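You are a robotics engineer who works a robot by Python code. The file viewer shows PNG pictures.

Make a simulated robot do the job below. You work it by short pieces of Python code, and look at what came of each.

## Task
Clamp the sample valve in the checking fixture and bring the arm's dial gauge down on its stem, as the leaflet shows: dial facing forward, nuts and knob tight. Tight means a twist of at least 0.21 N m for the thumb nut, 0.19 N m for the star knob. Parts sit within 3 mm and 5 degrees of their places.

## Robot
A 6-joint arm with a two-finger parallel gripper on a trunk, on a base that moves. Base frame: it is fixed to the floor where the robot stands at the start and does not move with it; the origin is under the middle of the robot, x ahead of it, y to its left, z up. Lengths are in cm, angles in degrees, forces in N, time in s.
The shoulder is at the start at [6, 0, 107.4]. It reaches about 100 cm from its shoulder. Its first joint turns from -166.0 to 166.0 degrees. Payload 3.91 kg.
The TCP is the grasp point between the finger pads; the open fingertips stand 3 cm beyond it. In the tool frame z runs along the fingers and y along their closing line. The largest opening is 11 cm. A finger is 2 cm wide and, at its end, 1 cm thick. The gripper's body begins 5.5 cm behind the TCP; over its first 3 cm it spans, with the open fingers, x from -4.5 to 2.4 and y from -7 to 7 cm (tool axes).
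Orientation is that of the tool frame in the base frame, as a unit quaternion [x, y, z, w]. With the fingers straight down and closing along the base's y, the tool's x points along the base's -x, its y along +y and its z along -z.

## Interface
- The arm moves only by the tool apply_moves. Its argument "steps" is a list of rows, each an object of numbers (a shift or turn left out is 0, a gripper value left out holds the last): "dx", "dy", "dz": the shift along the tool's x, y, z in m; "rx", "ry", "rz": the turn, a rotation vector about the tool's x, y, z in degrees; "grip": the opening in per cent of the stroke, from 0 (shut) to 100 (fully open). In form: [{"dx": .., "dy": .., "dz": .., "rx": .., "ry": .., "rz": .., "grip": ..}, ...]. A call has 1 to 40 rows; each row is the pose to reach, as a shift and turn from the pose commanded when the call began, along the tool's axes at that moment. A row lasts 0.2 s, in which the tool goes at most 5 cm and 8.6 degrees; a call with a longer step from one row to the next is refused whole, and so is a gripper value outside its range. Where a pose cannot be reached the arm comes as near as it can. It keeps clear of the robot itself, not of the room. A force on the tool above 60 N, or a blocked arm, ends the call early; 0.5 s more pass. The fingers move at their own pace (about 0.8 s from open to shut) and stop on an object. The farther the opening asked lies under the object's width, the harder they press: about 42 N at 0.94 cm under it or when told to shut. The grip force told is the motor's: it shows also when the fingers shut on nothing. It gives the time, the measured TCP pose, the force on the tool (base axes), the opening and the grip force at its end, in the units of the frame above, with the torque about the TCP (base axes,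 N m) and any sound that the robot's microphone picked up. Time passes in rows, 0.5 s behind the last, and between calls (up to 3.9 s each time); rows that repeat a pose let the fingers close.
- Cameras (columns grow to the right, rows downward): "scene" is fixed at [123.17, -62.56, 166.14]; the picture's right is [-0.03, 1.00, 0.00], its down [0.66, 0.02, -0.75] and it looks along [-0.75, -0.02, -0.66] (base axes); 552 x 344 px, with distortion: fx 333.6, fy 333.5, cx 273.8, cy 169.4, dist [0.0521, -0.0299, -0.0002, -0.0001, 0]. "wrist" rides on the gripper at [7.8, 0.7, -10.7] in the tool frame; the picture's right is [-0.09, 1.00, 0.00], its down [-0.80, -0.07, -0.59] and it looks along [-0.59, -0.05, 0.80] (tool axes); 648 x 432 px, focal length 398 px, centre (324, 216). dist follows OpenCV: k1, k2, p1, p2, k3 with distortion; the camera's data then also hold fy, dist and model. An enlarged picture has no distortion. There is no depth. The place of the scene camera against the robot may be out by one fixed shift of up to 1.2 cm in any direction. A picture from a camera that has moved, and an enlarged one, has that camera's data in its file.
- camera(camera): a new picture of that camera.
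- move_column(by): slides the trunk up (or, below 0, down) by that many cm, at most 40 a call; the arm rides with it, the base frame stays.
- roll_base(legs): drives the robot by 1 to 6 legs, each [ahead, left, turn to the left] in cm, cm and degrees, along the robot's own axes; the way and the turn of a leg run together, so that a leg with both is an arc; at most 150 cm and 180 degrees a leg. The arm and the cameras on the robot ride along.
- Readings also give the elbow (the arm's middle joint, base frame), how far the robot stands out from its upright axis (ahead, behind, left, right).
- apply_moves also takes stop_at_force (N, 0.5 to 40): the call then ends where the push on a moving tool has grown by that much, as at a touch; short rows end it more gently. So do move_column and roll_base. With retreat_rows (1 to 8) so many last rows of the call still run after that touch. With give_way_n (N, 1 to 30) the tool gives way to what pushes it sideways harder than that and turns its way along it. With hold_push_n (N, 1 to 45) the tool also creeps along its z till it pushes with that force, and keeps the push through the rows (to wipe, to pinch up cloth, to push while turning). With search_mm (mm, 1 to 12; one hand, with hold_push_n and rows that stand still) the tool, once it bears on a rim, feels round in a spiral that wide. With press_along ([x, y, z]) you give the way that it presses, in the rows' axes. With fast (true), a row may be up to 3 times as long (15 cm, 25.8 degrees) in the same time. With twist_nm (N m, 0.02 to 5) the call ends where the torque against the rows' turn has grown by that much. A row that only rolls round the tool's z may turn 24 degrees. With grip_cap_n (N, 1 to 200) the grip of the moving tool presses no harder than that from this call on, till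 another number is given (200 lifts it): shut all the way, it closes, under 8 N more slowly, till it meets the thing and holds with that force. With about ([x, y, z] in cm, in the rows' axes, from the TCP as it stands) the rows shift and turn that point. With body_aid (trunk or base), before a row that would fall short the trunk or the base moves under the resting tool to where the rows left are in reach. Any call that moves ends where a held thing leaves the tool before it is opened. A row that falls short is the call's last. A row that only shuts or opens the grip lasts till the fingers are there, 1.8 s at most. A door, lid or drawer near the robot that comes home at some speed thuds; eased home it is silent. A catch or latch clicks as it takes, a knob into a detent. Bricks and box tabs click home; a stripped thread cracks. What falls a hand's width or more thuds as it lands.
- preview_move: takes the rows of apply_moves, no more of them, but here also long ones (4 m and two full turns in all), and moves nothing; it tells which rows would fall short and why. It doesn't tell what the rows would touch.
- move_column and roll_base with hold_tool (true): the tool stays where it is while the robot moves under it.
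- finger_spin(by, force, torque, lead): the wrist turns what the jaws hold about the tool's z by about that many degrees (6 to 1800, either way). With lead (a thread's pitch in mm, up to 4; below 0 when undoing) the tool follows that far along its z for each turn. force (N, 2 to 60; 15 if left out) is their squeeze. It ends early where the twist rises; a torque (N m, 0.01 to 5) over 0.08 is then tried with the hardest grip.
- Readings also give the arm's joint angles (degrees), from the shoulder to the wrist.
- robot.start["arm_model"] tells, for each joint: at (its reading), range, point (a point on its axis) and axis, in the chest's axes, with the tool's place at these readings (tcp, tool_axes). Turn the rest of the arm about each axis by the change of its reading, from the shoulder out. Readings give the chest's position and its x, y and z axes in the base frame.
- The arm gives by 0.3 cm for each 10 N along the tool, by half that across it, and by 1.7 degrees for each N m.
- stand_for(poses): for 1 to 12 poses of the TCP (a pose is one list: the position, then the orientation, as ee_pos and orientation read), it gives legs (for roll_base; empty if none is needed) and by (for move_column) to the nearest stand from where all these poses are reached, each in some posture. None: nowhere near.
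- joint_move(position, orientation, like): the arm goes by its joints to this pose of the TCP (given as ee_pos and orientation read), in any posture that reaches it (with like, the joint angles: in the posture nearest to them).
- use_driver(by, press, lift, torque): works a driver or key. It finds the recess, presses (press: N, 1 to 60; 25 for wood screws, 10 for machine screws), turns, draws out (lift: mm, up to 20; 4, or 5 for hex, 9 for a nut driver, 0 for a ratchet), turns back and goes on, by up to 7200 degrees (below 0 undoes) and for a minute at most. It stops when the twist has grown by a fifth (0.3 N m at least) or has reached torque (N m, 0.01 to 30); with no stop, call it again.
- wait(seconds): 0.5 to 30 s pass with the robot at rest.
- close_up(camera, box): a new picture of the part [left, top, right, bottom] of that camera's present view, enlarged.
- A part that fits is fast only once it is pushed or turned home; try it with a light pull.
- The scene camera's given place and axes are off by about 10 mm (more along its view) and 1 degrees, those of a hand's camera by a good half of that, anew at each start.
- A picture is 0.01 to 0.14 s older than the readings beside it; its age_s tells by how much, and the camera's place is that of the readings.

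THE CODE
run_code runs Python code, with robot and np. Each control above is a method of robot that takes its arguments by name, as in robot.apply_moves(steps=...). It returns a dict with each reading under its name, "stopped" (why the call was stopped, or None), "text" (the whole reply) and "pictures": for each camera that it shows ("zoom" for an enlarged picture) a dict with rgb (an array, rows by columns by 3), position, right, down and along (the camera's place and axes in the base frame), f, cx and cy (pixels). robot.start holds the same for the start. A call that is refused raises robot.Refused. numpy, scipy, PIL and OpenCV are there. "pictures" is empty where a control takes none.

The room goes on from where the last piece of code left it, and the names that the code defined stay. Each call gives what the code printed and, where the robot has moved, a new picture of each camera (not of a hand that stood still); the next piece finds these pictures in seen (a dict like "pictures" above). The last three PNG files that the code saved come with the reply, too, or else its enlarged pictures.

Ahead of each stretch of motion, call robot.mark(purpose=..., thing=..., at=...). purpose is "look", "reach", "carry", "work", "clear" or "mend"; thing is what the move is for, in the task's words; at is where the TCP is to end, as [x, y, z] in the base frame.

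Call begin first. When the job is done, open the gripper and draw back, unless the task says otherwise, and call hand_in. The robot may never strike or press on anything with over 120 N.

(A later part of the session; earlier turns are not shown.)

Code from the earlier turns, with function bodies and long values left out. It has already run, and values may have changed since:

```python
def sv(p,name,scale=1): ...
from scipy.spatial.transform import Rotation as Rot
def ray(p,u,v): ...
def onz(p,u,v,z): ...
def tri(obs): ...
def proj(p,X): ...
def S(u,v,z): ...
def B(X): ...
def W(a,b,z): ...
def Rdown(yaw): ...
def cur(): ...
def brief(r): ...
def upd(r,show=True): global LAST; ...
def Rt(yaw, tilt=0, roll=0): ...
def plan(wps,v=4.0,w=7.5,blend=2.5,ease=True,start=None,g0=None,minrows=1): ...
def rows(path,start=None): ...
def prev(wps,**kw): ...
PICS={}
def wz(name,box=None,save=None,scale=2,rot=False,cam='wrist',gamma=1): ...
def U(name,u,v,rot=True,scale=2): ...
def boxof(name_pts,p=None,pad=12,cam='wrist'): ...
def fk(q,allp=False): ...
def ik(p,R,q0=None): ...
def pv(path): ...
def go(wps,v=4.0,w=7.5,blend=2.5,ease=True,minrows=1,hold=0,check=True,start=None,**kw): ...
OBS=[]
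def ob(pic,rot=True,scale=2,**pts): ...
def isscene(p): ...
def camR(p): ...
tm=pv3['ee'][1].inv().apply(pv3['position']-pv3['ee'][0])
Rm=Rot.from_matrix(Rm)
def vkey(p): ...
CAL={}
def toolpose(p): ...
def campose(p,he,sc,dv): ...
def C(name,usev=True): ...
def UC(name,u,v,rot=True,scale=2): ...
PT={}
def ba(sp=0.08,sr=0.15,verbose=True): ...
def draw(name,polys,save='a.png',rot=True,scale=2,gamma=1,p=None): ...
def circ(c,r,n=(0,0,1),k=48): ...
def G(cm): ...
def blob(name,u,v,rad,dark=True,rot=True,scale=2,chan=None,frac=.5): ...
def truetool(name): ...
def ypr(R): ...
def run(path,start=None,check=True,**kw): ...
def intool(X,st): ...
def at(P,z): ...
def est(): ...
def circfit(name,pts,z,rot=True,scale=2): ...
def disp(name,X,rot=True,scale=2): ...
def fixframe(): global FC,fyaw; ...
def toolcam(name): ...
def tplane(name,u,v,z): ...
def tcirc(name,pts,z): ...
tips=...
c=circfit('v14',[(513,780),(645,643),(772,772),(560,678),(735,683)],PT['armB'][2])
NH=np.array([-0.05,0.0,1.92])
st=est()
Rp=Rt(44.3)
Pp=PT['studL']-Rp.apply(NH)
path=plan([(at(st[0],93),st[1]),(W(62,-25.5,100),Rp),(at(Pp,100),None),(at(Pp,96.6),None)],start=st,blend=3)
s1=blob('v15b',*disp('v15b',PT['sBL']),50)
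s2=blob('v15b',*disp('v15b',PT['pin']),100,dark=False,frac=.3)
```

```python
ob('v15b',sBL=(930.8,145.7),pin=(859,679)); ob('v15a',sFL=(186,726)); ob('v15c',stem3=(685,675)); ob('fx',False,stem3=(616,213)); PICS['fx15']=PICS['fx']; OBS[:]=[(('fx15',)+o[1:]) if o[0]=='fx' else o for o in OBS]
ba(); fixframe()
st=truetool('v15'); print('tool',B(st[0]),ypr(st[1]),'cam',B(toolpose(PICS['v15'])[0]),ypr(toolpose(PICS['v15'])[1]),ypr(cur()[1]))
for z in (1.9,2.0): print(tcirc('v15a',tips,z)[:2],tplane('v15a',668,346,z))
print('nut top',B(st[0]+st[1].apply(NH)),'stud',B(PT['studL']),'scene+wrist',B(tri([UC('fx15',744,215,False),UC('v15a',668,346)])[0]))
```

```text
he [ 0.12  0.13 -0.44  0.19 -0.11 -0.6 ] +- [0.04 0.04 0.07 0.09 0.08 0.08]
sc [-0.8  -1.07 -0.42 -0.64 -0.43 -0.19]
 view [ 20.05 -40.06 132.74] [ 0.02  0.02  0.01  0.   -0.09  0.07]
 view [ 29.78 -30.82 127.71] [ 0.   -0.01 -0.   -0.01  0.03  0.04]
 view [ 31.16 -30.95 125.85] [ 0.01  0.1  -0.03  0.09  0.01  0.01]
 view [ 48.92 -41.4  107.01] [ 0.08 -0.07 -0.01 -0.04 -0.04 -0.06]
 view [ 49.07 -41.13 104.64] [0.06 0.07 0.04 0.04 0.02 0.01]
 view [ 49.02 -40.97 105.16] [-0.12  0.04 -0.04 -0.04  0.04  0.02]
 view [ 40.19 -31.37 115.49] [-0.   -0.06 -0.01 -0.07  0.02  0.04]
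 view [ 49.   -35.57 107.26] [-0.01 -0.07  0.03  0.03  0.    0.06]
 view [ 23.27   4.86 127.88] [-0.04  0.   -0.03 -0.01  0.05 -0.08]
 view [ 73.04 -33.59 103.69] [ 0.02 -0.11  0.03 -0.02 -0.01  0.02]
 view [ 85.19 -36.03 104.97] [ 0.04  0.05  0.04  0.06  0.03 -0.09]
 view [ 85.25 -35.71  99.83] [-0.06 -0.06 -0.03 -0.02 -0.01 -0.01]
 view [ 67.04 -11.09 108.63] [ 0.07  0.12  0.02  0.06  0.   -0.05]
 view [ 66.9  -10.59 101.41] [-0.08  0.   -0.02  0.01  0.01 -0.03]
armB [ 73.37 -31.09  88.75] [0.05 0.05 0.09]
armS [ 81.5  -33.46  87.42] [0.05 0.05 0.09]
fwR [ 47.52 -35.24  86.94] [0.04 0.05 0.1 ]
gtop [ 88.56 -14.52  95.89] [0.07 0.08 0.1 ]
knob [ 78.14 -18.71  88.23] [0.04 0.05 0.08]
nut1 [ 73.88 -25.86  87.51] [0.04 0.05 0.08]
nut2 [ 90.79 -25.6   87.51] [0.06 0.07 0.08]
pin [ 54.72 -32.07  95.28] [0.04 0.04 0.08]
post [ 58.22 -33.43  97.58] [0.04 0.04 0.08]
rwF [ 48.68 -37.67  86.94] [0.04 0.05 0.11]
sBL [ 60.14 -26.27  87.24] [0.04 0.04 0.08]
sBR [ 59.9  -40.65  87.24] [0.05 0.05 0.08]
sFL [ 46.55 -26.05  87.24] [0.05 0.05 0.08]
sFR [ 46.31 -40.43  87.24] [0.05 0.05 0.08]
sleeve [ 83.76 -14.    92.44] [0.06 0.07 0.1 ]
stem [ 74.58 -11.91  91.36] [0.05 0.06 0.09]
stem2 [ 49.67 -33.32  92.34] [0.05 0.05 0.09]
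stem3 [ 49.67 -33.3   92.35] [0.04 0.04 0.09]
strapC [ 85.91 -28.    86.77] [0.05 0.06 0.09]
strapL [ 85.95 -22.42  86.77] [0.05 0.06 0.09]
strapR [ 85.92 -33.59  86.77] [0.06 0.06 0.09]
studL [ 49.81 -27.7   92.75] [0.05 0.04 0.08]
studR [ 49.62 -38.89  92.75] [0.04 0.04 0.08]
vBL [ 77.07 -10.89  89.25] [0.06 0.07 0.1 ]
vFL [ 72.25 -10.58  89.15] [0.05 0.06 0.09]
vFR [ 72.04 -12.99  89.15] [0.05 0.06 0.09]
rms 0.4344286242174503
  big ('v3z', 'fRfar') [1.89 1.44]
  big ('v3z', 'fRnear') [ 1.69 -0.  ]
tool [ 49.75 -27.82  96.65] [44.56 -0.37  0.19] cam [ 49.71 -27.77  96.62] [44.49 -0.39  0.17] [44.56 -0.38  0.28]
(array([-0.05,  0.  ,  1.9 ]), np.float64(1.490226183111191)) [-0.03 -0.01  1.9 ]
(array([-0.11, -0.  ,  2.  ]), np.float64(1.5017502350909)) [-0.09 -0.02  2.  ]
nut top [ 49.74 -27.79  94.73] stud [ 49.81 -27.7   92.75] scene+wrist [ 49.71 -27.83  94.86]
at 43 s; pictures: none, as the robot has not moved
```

```python
Rp=Rt(44.5); Pp=PT['studL']-Rp.apply(NH)
path=[(at(Pp,z),Rp,None) for z in (96.5,96.35,96.2,96.1,96.0,95.9,95.8,95.7,95.6,95.5,95.4,95.3)]
robot.mark(purpose='carry',thing='thumb nut',at=list(at(Pp,95.9)))
r=run(path,st,stop_at_force=5)
wz('v16',None,'a.png',2,True)
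wz('v16a',[245,120,405,230],'b.png',2,True)
wz('v16b',[100,70,250,200],'c.png',2,True)
```

```text
time_s=45.5; ee_pos=[15.62, -54.88, 95.41]; orientation=[-0.379, 0.926, -0.001, 0.0]; contact_force=[-0.1, -0.2, 0.2]; wrist_torque=[0.03, 0.0, -0.02]; grip_width=2.81; finger_force=42.4; joint angles=[5.2, 28.9, 0.0, 113.2, 0.0, 37.7, -95.1]; stopped=None
   bench [ 49.85 -27.76  95.41]
    joints allow a turn about the tool's z of: [260.0, -70.0]
at 46 s; pictures: scene, wrist, a.png, b.png, c.png
```

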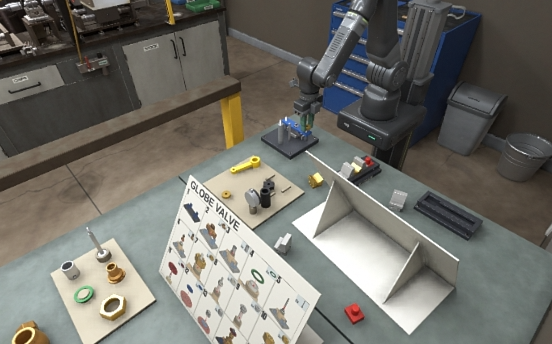

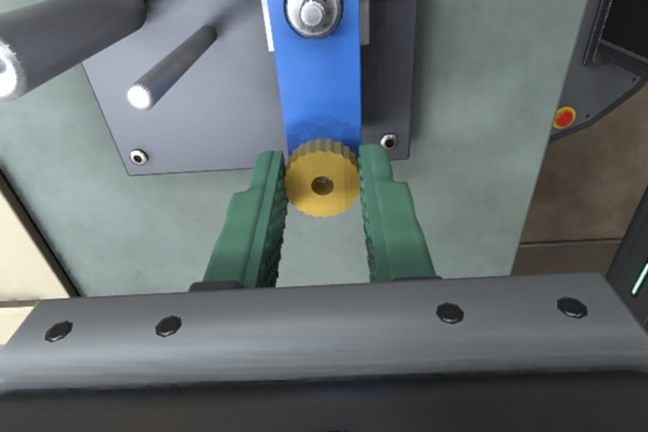

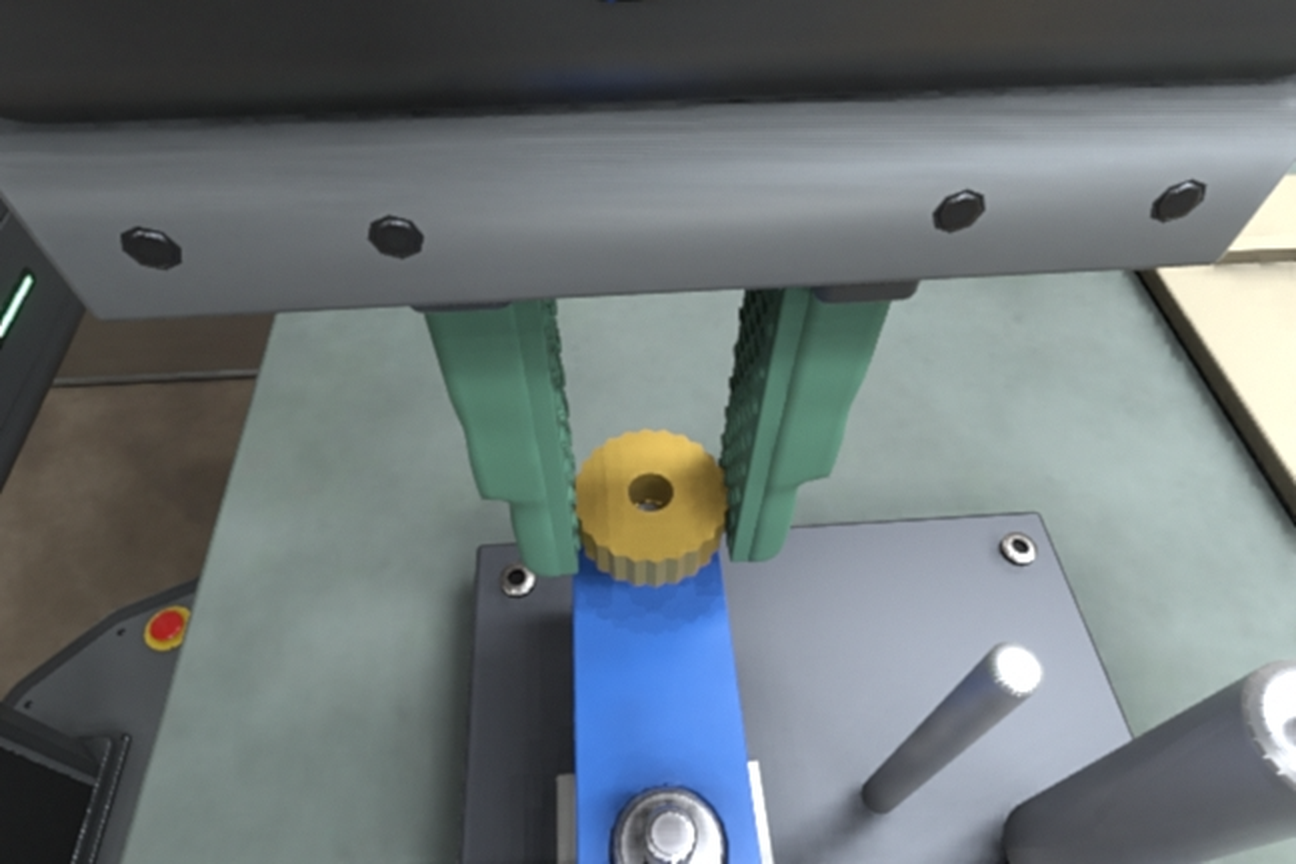

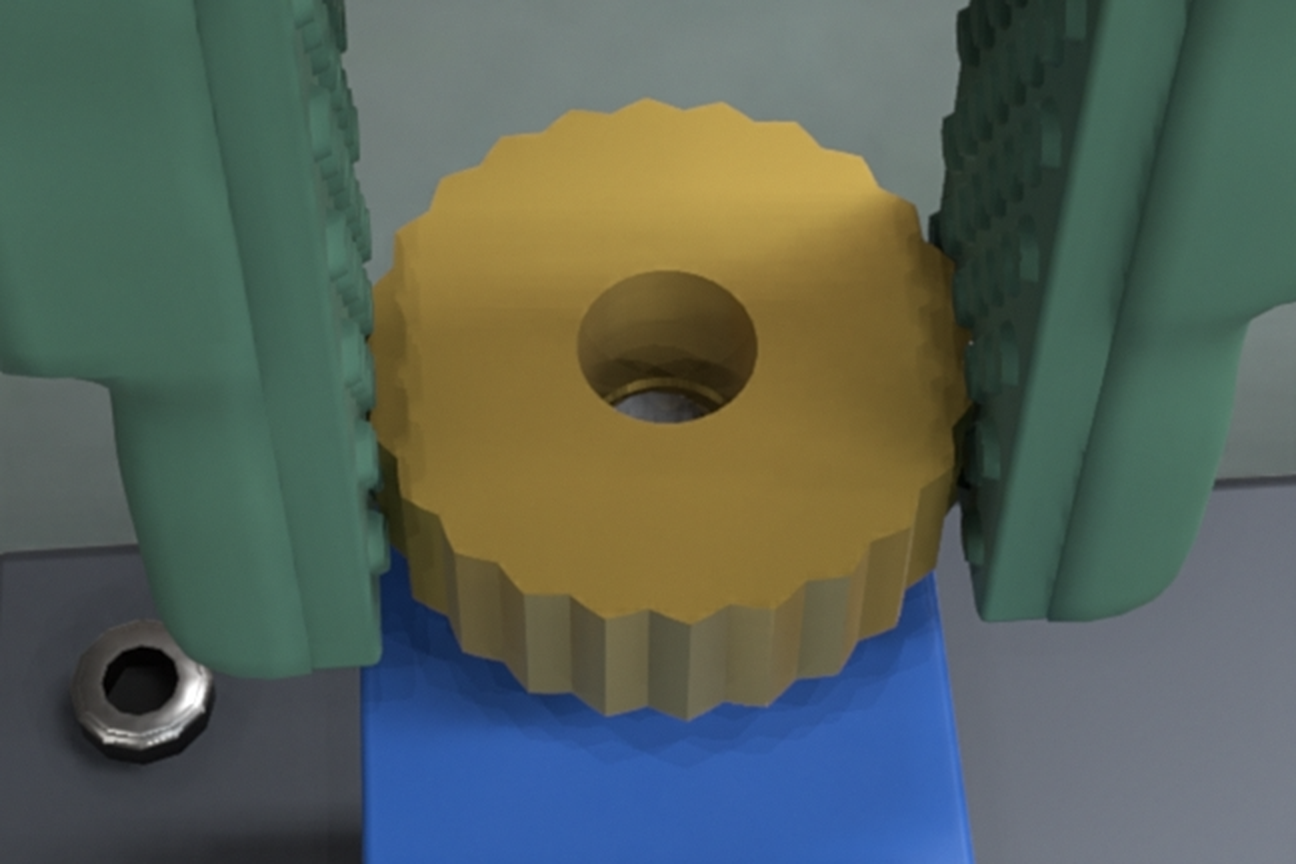

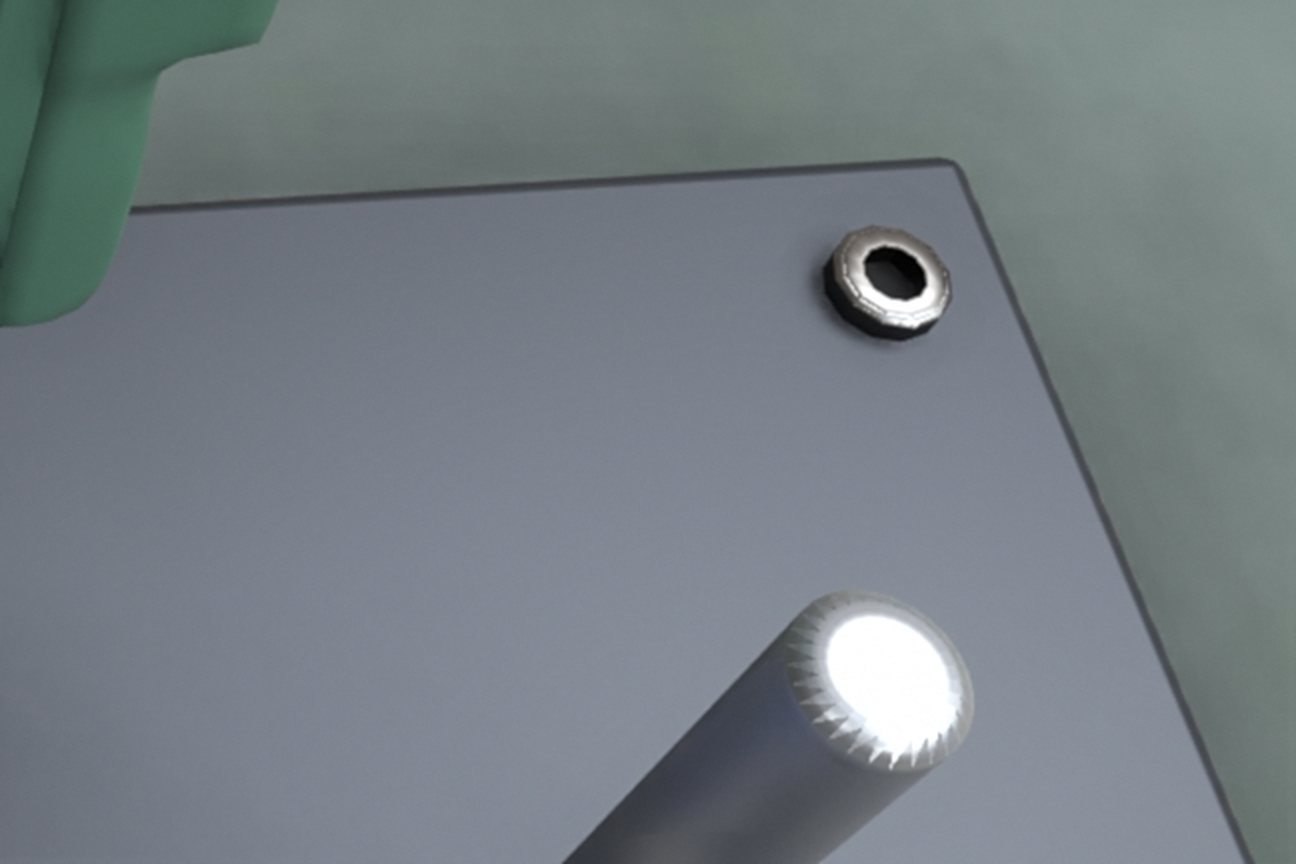

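```python
ob('v16b',sBL=(894,272),pin=(889,679)); ob('v16a',sFL=(141,681))
ba(verbose=False); st=truetool('v16'); print('tool',B(st[0]),ypr(st[1]),'nut top',B(st[0]+st[1].apply(NH)),'stud',B(PT['studL']))
def down(ds,**kw): return upd(robot.apply_moves(steps=[dict(dz=float(d)/100) for d in ds],**kw))
robot.mark(purpose='carry',thing='thumb nut',at=list(at(Pp,94.8)))
r=down(np.arange(0.1,1.45,0.1),stop_at_force=5)
wz('v17',None,'a.png',2,True)
wz('v17a',[245,120,405,230],'b.png',2,True)
wz('fx',[245,105,337,163],'c.png',2,False,cam='scene')
```

```text
tool [ 49.84 -27.61  95.42] [44.53 -0.11 -0.15] nut top [ 49.84 -27.56  93.5 ] stud [ 49.8  -27.7   92.76]
time_s=47.6; ee_pos=[15.62, -54.81, 94.85]; orientation=[-0.379, 0.926, 0.0, 0.0]; contact_force=[-0.8, 2.1, -1.4]; wrist_torque=[0.01, 0.01, -0.01]; grip_width=2.81; finger_force=42.2; joint angles=[5.3, 29.9, 0.0, 113.4, 0.1, 36.8, -95.3]; stopped=stopped in row 8: the force on the tool changed by as much as was asked; the commanded pose now lies on the row's line, as far along as the tool got
   bench [ 49.8  -27.71  94.85]
    joints allow a turn about the tool's z of: [260.0, -70.0] | stopped in row 8: the force on the tool changed by as much as was asked; the commanded pose now lies on the row's line, as far along as the tool got
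at 48 s; pictures: scene, wrist, a.png, b.png, c.png
```

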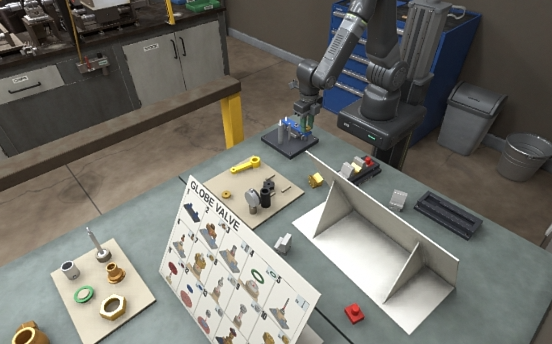

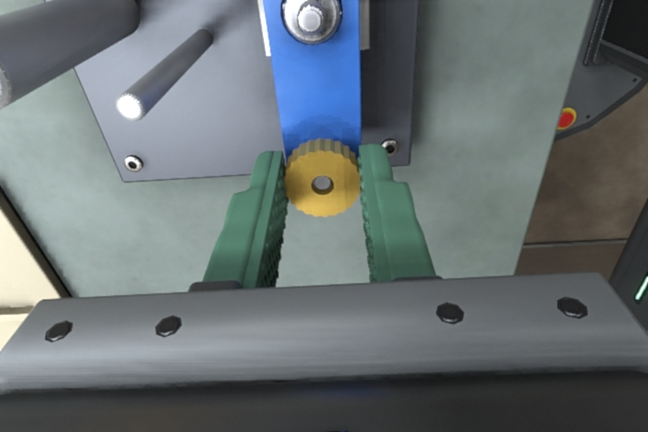

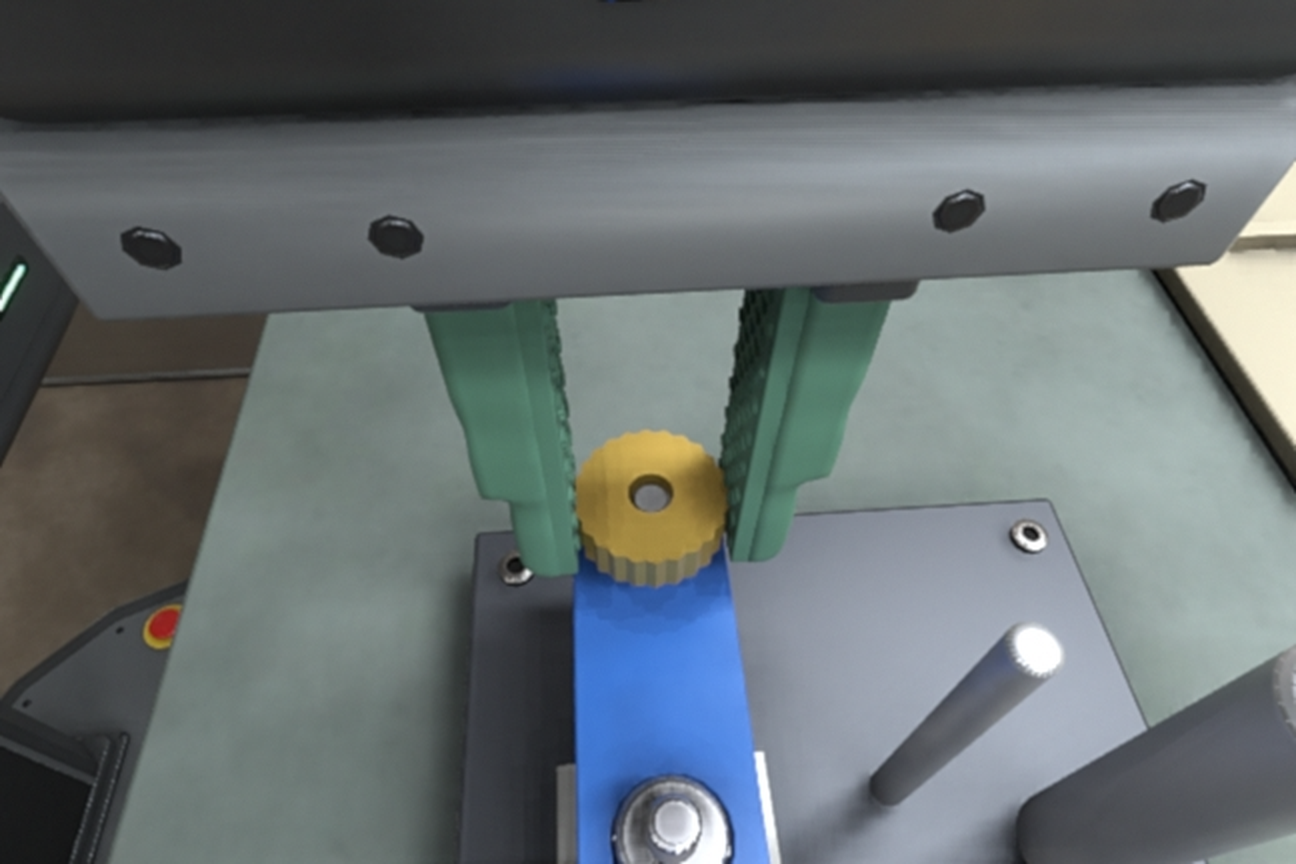

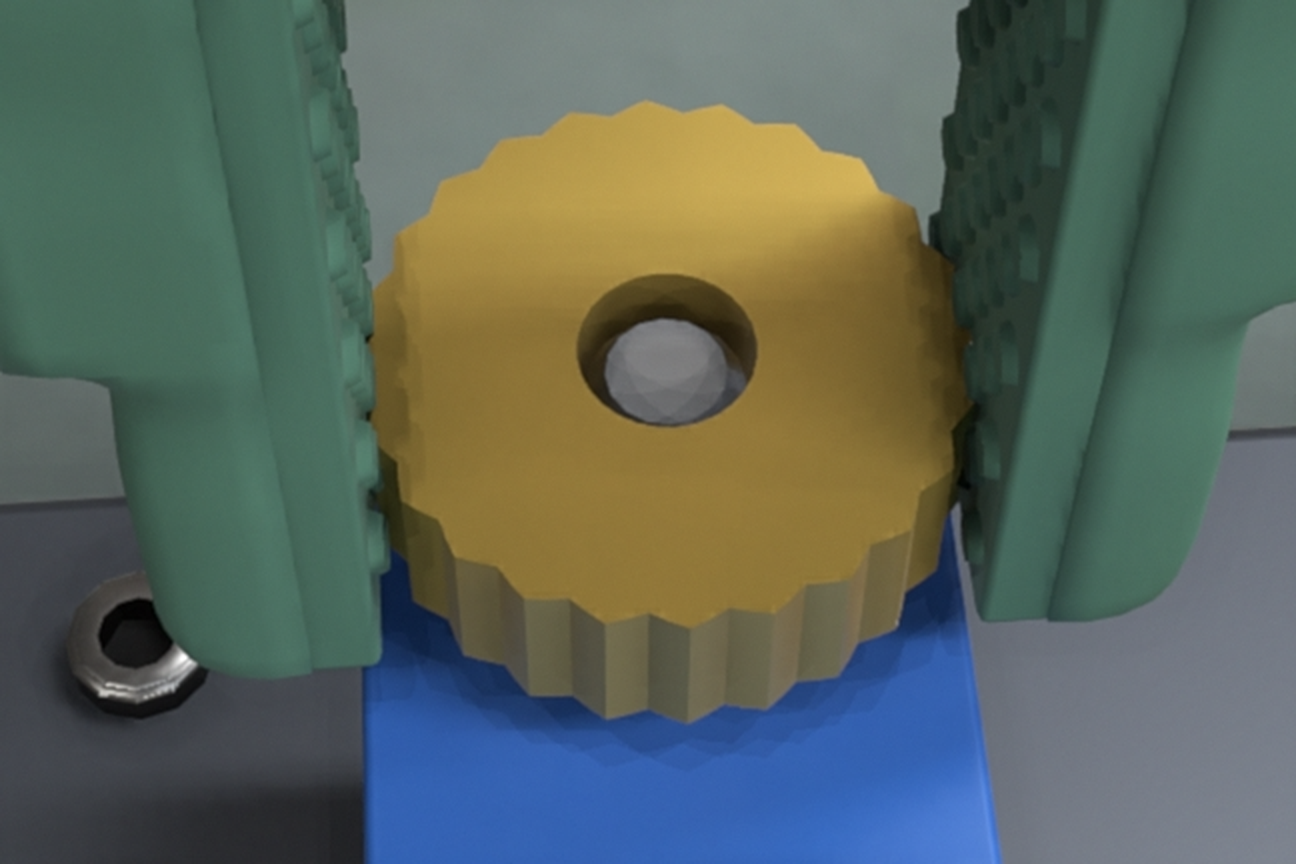

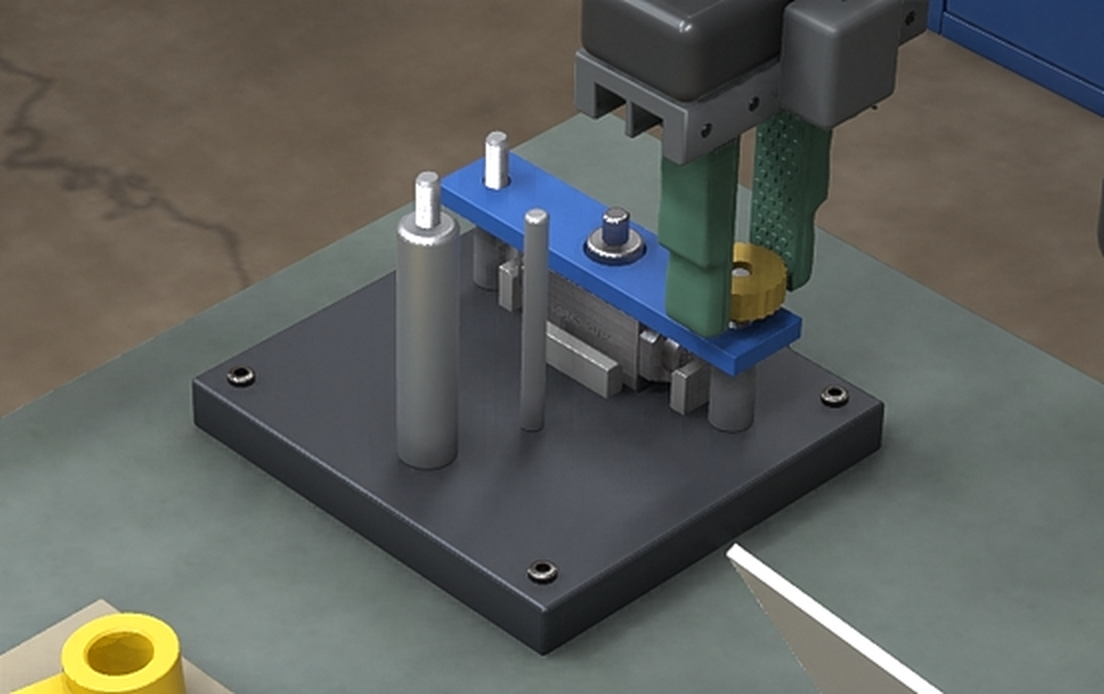

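```python
print([tplane('v17a',666,371,z) for z in (2.05,2.1,2.15)])
robot.mark(purpose='work',thing='thumb nut',at=list(at(Pp,94.3)))
r=upd(robot.finger_spin(by=1800,force=15,torque=0.3,lead=1.25))
wz('v18',None,'a.png',2,True)
wz('v18a',[245,120,405,230],'b.png',2,True)
wz('fx',[245,105,337,163],'c.png',2,False,cam='scene')
```

```text
[array([ 0.02, -0.  ,  2.05]), array([-0.01, -0.  ,  2.1 ]), array([-0.04, -0.01,  2.15])]
time_s=109.0; ee_pos=[15.71, -54.86, 94.34]; orientation=[0.99, -0.141, 0.001, 0.004]; contact_force=[-0.3, 0.8, 0.5]; wrist_torque=[0.01, 0.04, -0.01]; grip_width=4.47; finger_force=0.0; joint angles=[5.0, 30.4, 0.0, 113.9, -0.6, 35.3, 146.4]; stopped=None
   bench [ 49.9  -27.68  94.34]
    mean force: [-0.62, -0.23, -0.4] | fingers rolled: 1140.0 | strokes: 7
at 109 s; pictures: scene, wrist, a.png, b.png, c.png
```

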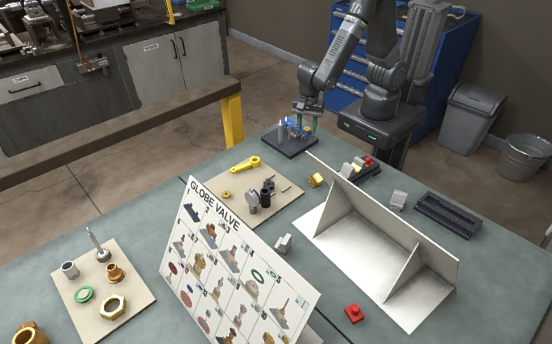

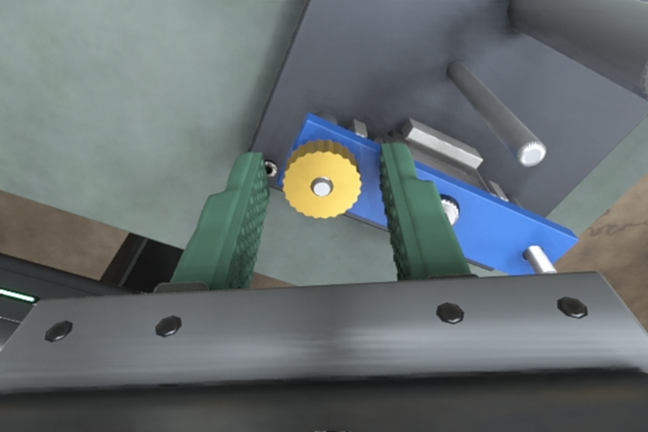

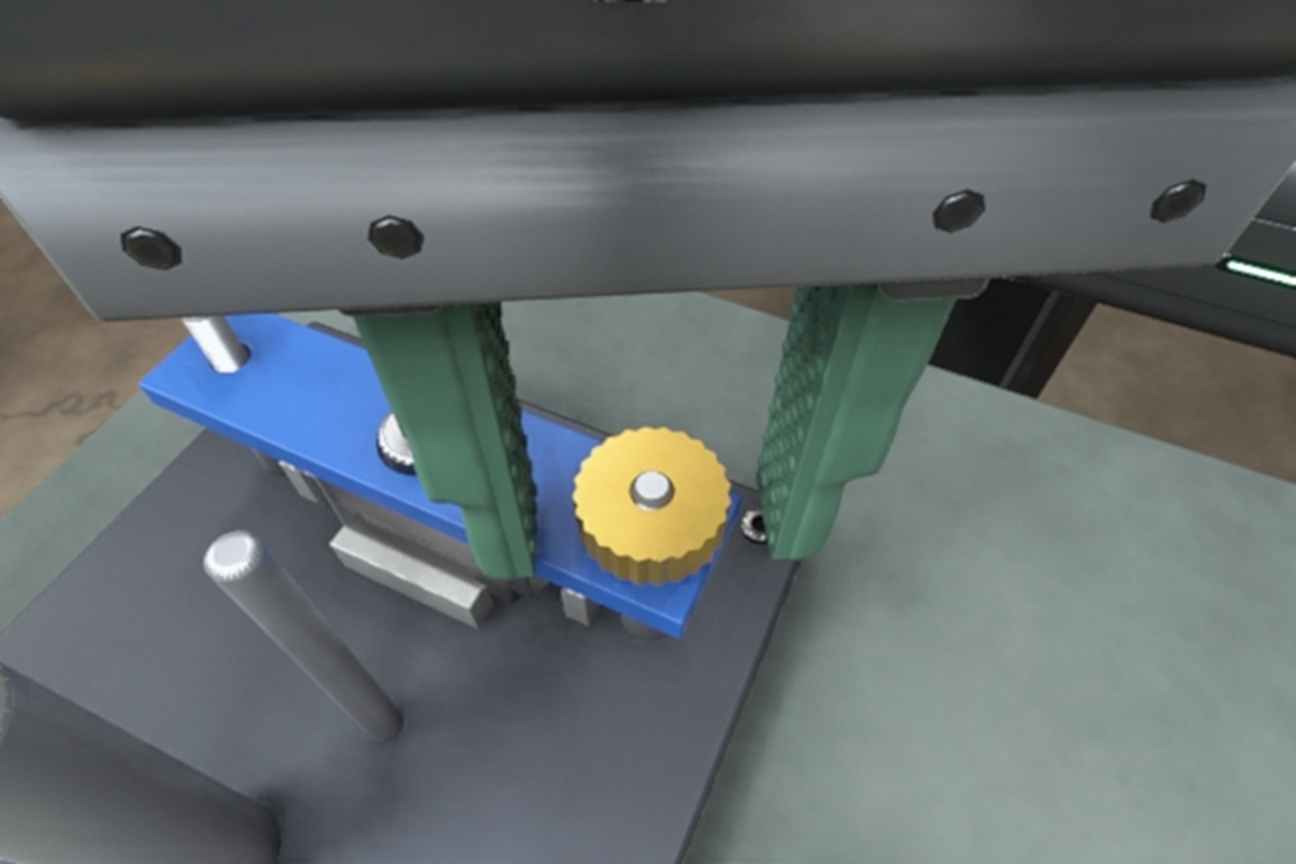

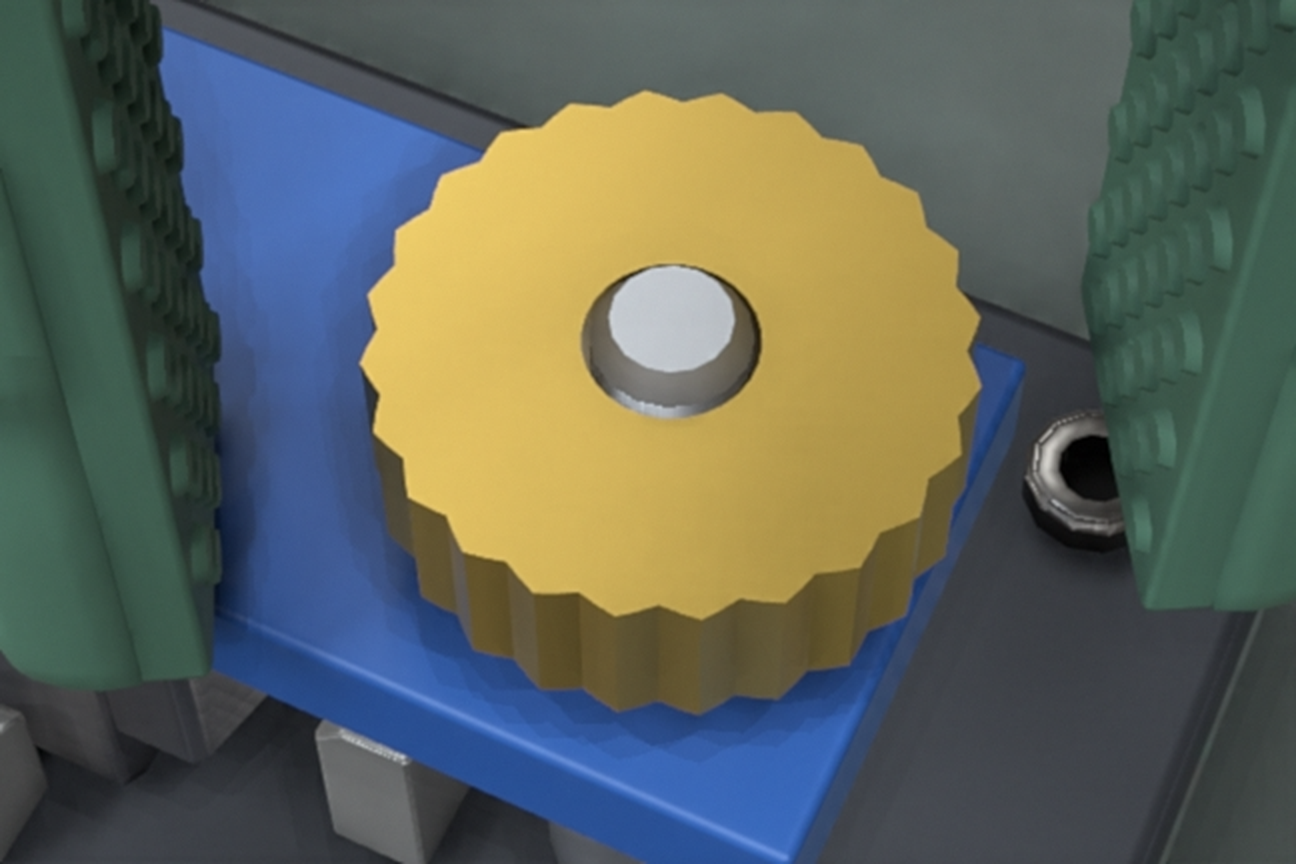

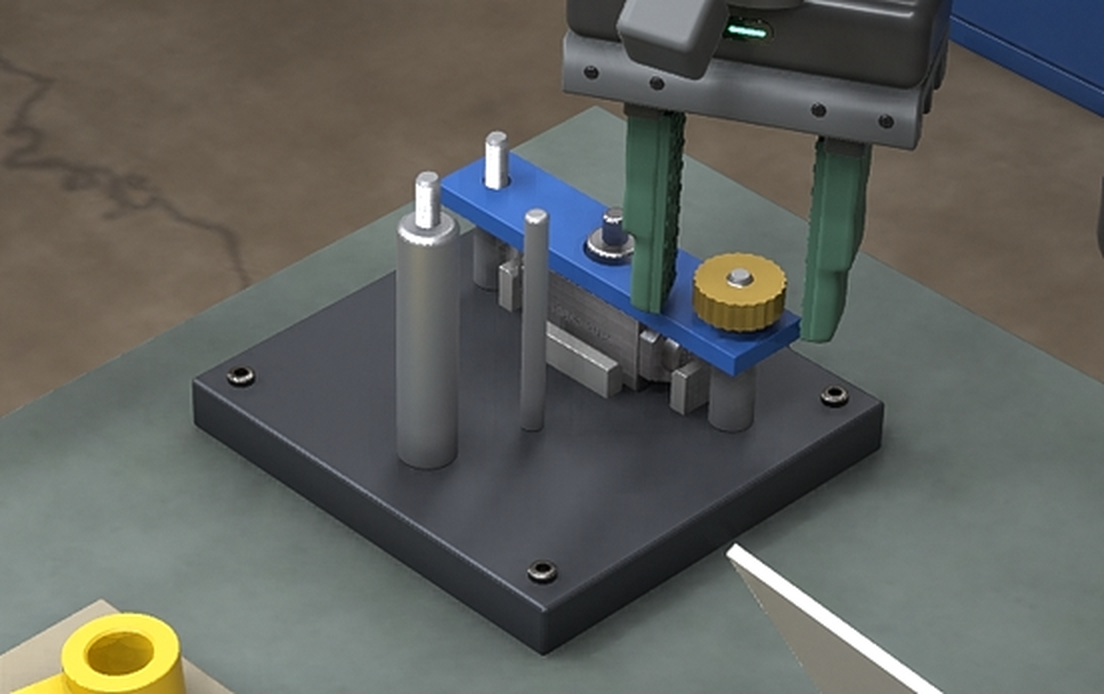

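```python
print(r['text']); print({k:v for k,v in r.items() if k not in ('text','pictures')}.keys())
robot.mark(purpose='work',thing='thumb nut',at=list(at(Pp,94.25)))
r=upd(robot.finger_spin(by=900,force=15,torque=0.3,lead=1.25))
wz('v19',None,'a.png',2,True)
wz('v19a',[245,120,405,230],'b.png',2,True)
wz('fx',[245,105,337,163],'c.png',2,False,cam='scene')
```

```text
time_s: 109.0
ee_pos: [15.71, -54.86, 94.34]
orientation: [0.99, -0.141, 0.001, 0.004]
contact_force: [-0.3, 0.8, 0.5]
mean force: [-0.62, -0.23, -0.4]
wrist_torque: [0.01, 0.04, -0.01]
grip_width: 4.47
finger_force: 0.0
joint angles: [5.0, 30.4, 0.0, 113.9, -0.6, 35.3, 146.4]
elbow: [9.74, -37.41, 146.95]
trunk travel left (down, up): [-48.9, 5.1]
robot x, y, heading: [-5.47, -19.83, -45.3]
stands out: [49.6, 28.0, 28.0, 28.0]
chest position: [-5.45, -19.68, 107.26]
chest axes: [[0.7019, -0.7122, -0.0007], [0.7122, 0.7019, 0.0002], [0.0004, -0.0007, 1.0]]
fingers rolled: 1140.0
strokes: 7
dict_keys(['stopped', 'time_s', 'ee_pos', 'orientation', 'contact_force', 'mean force', 'wrist_torque', 'grip_width', 'finger_force', 'joint angles', 'elbow', 'trunk travel left (down, up)', 'robot x, y, heading', 'stands out', 'chest position', 'chest axes', 'fingers rolled', 'strokes'])
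time_s=156.1; ee_pos=[15.69, -54.82, 94.35]; orientation=[0.921, 0.389, -0.003, 0.003]; contact_force=[0.0, 0.4, -1.0]; wrist_torque=[0.03, -0.03, -0.01]; grip_width=4.47; finger_force=0.0; joint angles=[5.0, 30.4, 0.0, 113.9, -0.7, 35.5, 84.4]; stopped=the twist at the wrist rose to the torque asked for
   bench [ 49.86 -27.67  94.35]
    mean force: [-0.31, -0.17, 0.23] | fingers rolled: 478.0 | strokes: 5 | stopped: the twist at the wrist rose to the torque asked for
at 156 s; pictures: scene, wrist, a.png, b.png, c.png
```

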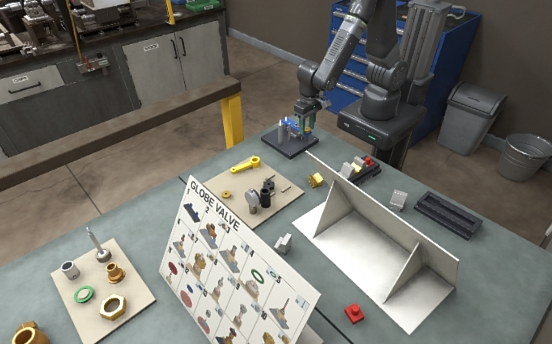

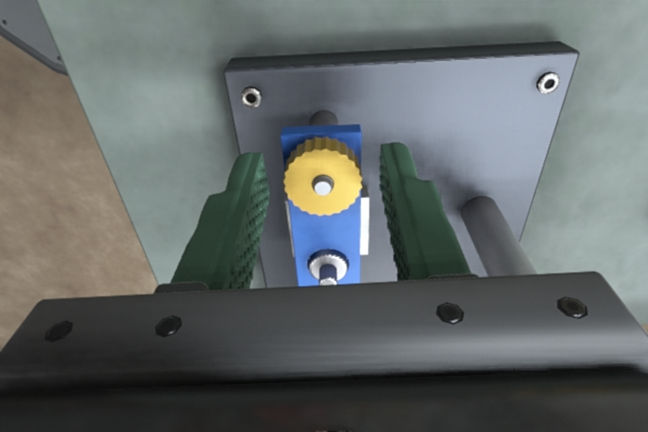

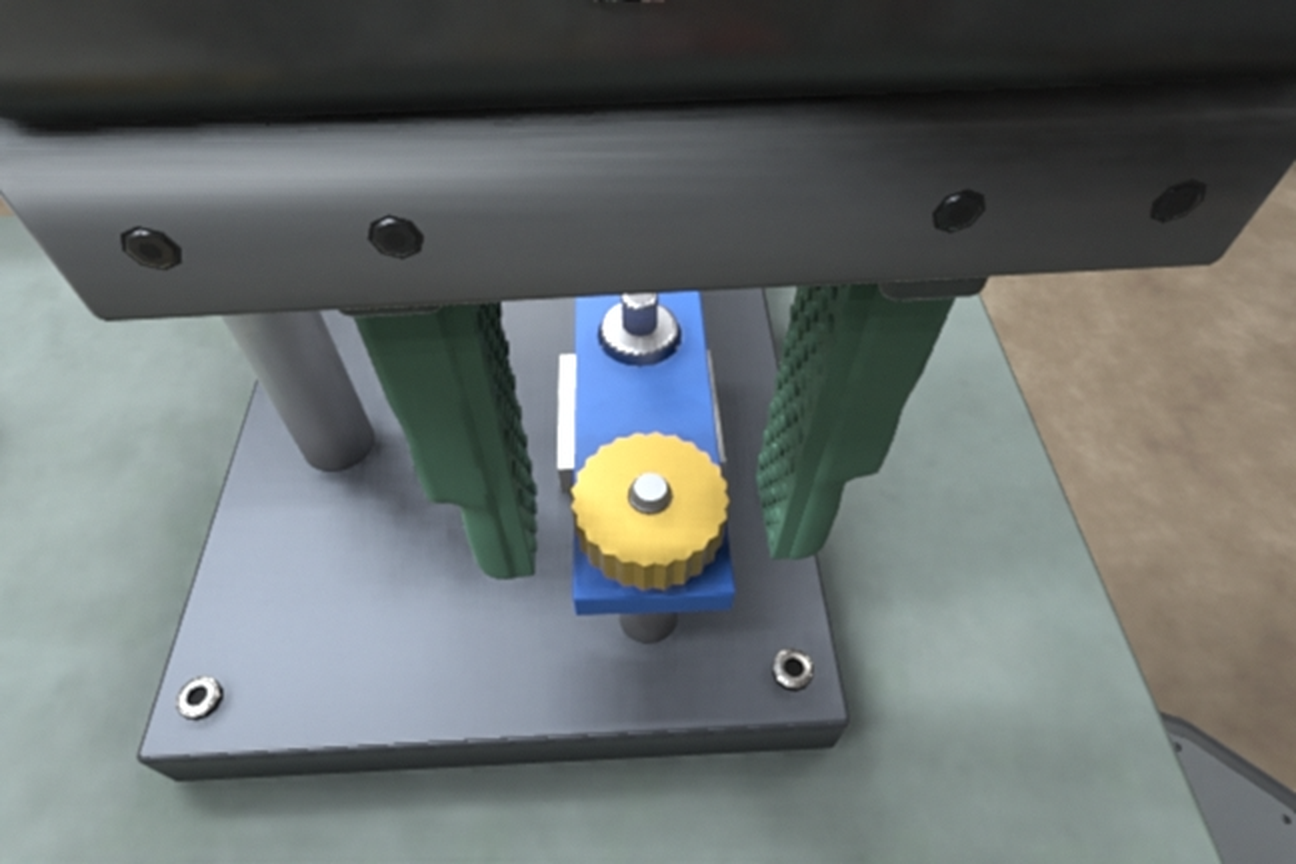

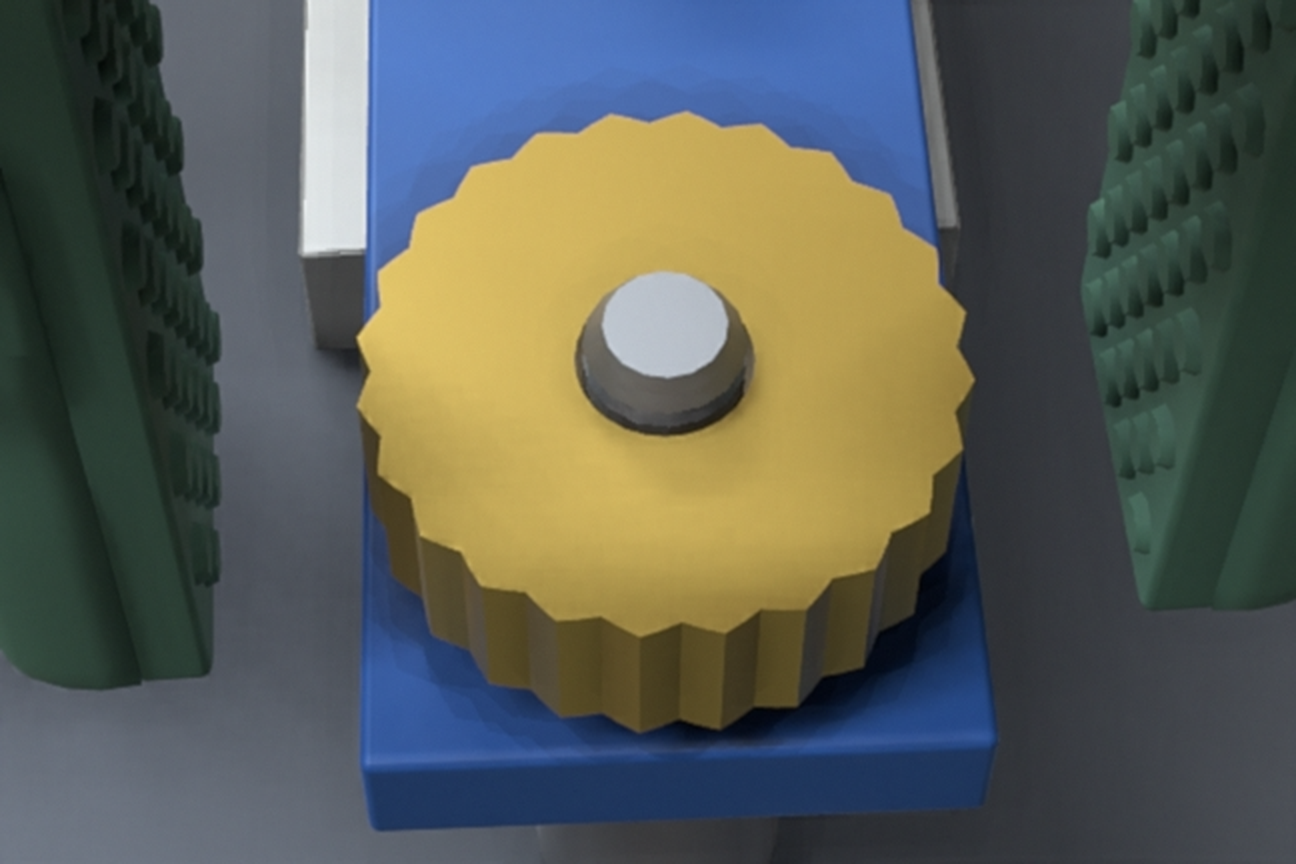

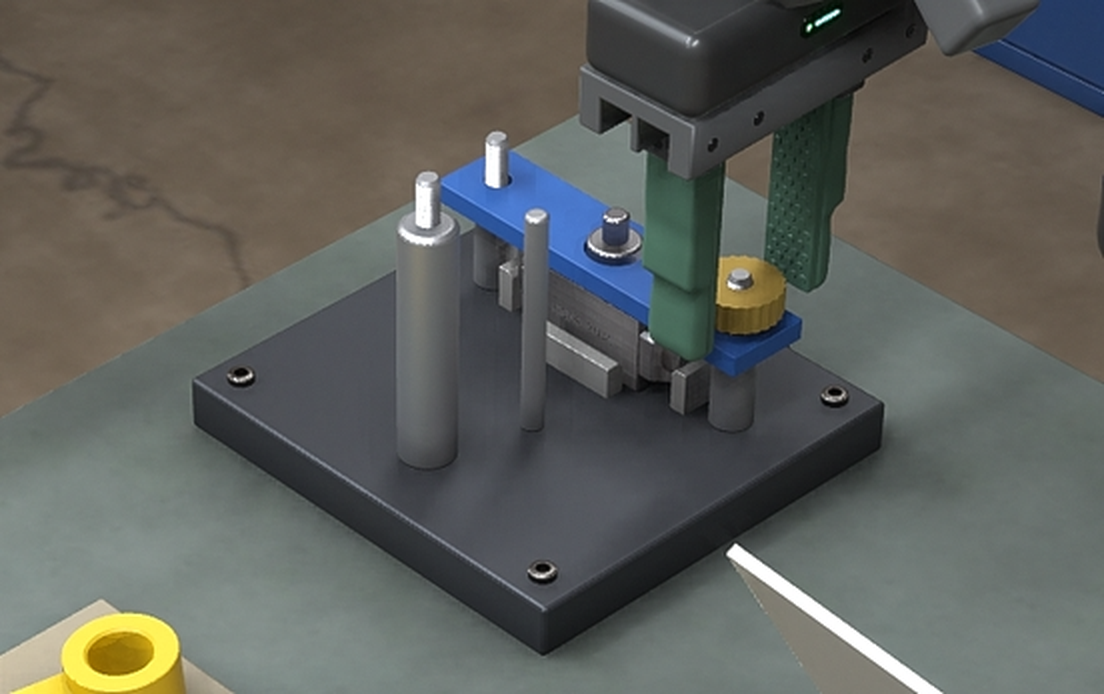

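```python
ob('v19a',studL=(665,324)); ob('v19',sBL=(198,696),sFL=(793,667)); ob('v18a',studL=(671,318)); ob('v18',pin=(233,550))
ba(verbose=False); print(CAL['he']); fixframe()
st=truetool('v19'); print(B(st[0]),ypr(st[1]))
# the commanded pose is upright; start from the measured place with the tilt averaged out
st=(st[0],Rt(ypr(st[1])[0],ypr(st[1])[1]/2,ypr(st[1])[2]/2))
N=PT['nut2']; Rn=Rt(-45)
robot.mark(purpose='reach',thing='thumb nut',at=list(at(N,89.45)))
path=plan([(at(st[0],101.5),st[1]),(W(66,-26,102),Rt(-95)),(at(N,98),Rn),(at(N,93),None)],start=st,blend=3)
r=run(path,st)
wz('v20',None,'a.png',2,True)
wz('v20a',[245,90,405,200],'b.png',2,True)
```

```text
[ 0.13  0.13 -0.46  0.21 -0.1  -0.59]
[ 49.79 -27.74  94.36] [-134.19    0.34    0.05]
time_s=160.0; ee_pos=[46.09, -82.56, 92.96]; orientation=[0.385, 0.923, -0.002, 0.003]; contact_force=[-0.1, 0.2, 0.3]; wrist_torque=[0.0, 0.03, 0.01]; grip_width=4.47; finger_force=0.1; joint angles=[0.6, 73.7, 0.0, 25.5, -0.1, 80.4, -0.8]; stopped=None
   bench [ 90.97 -25.79  92.96]
    joints allow a turn about the tool's z of: [170.0, -170.0]
at 160 s; pictures: scene, wrist, a.png, b.png
```

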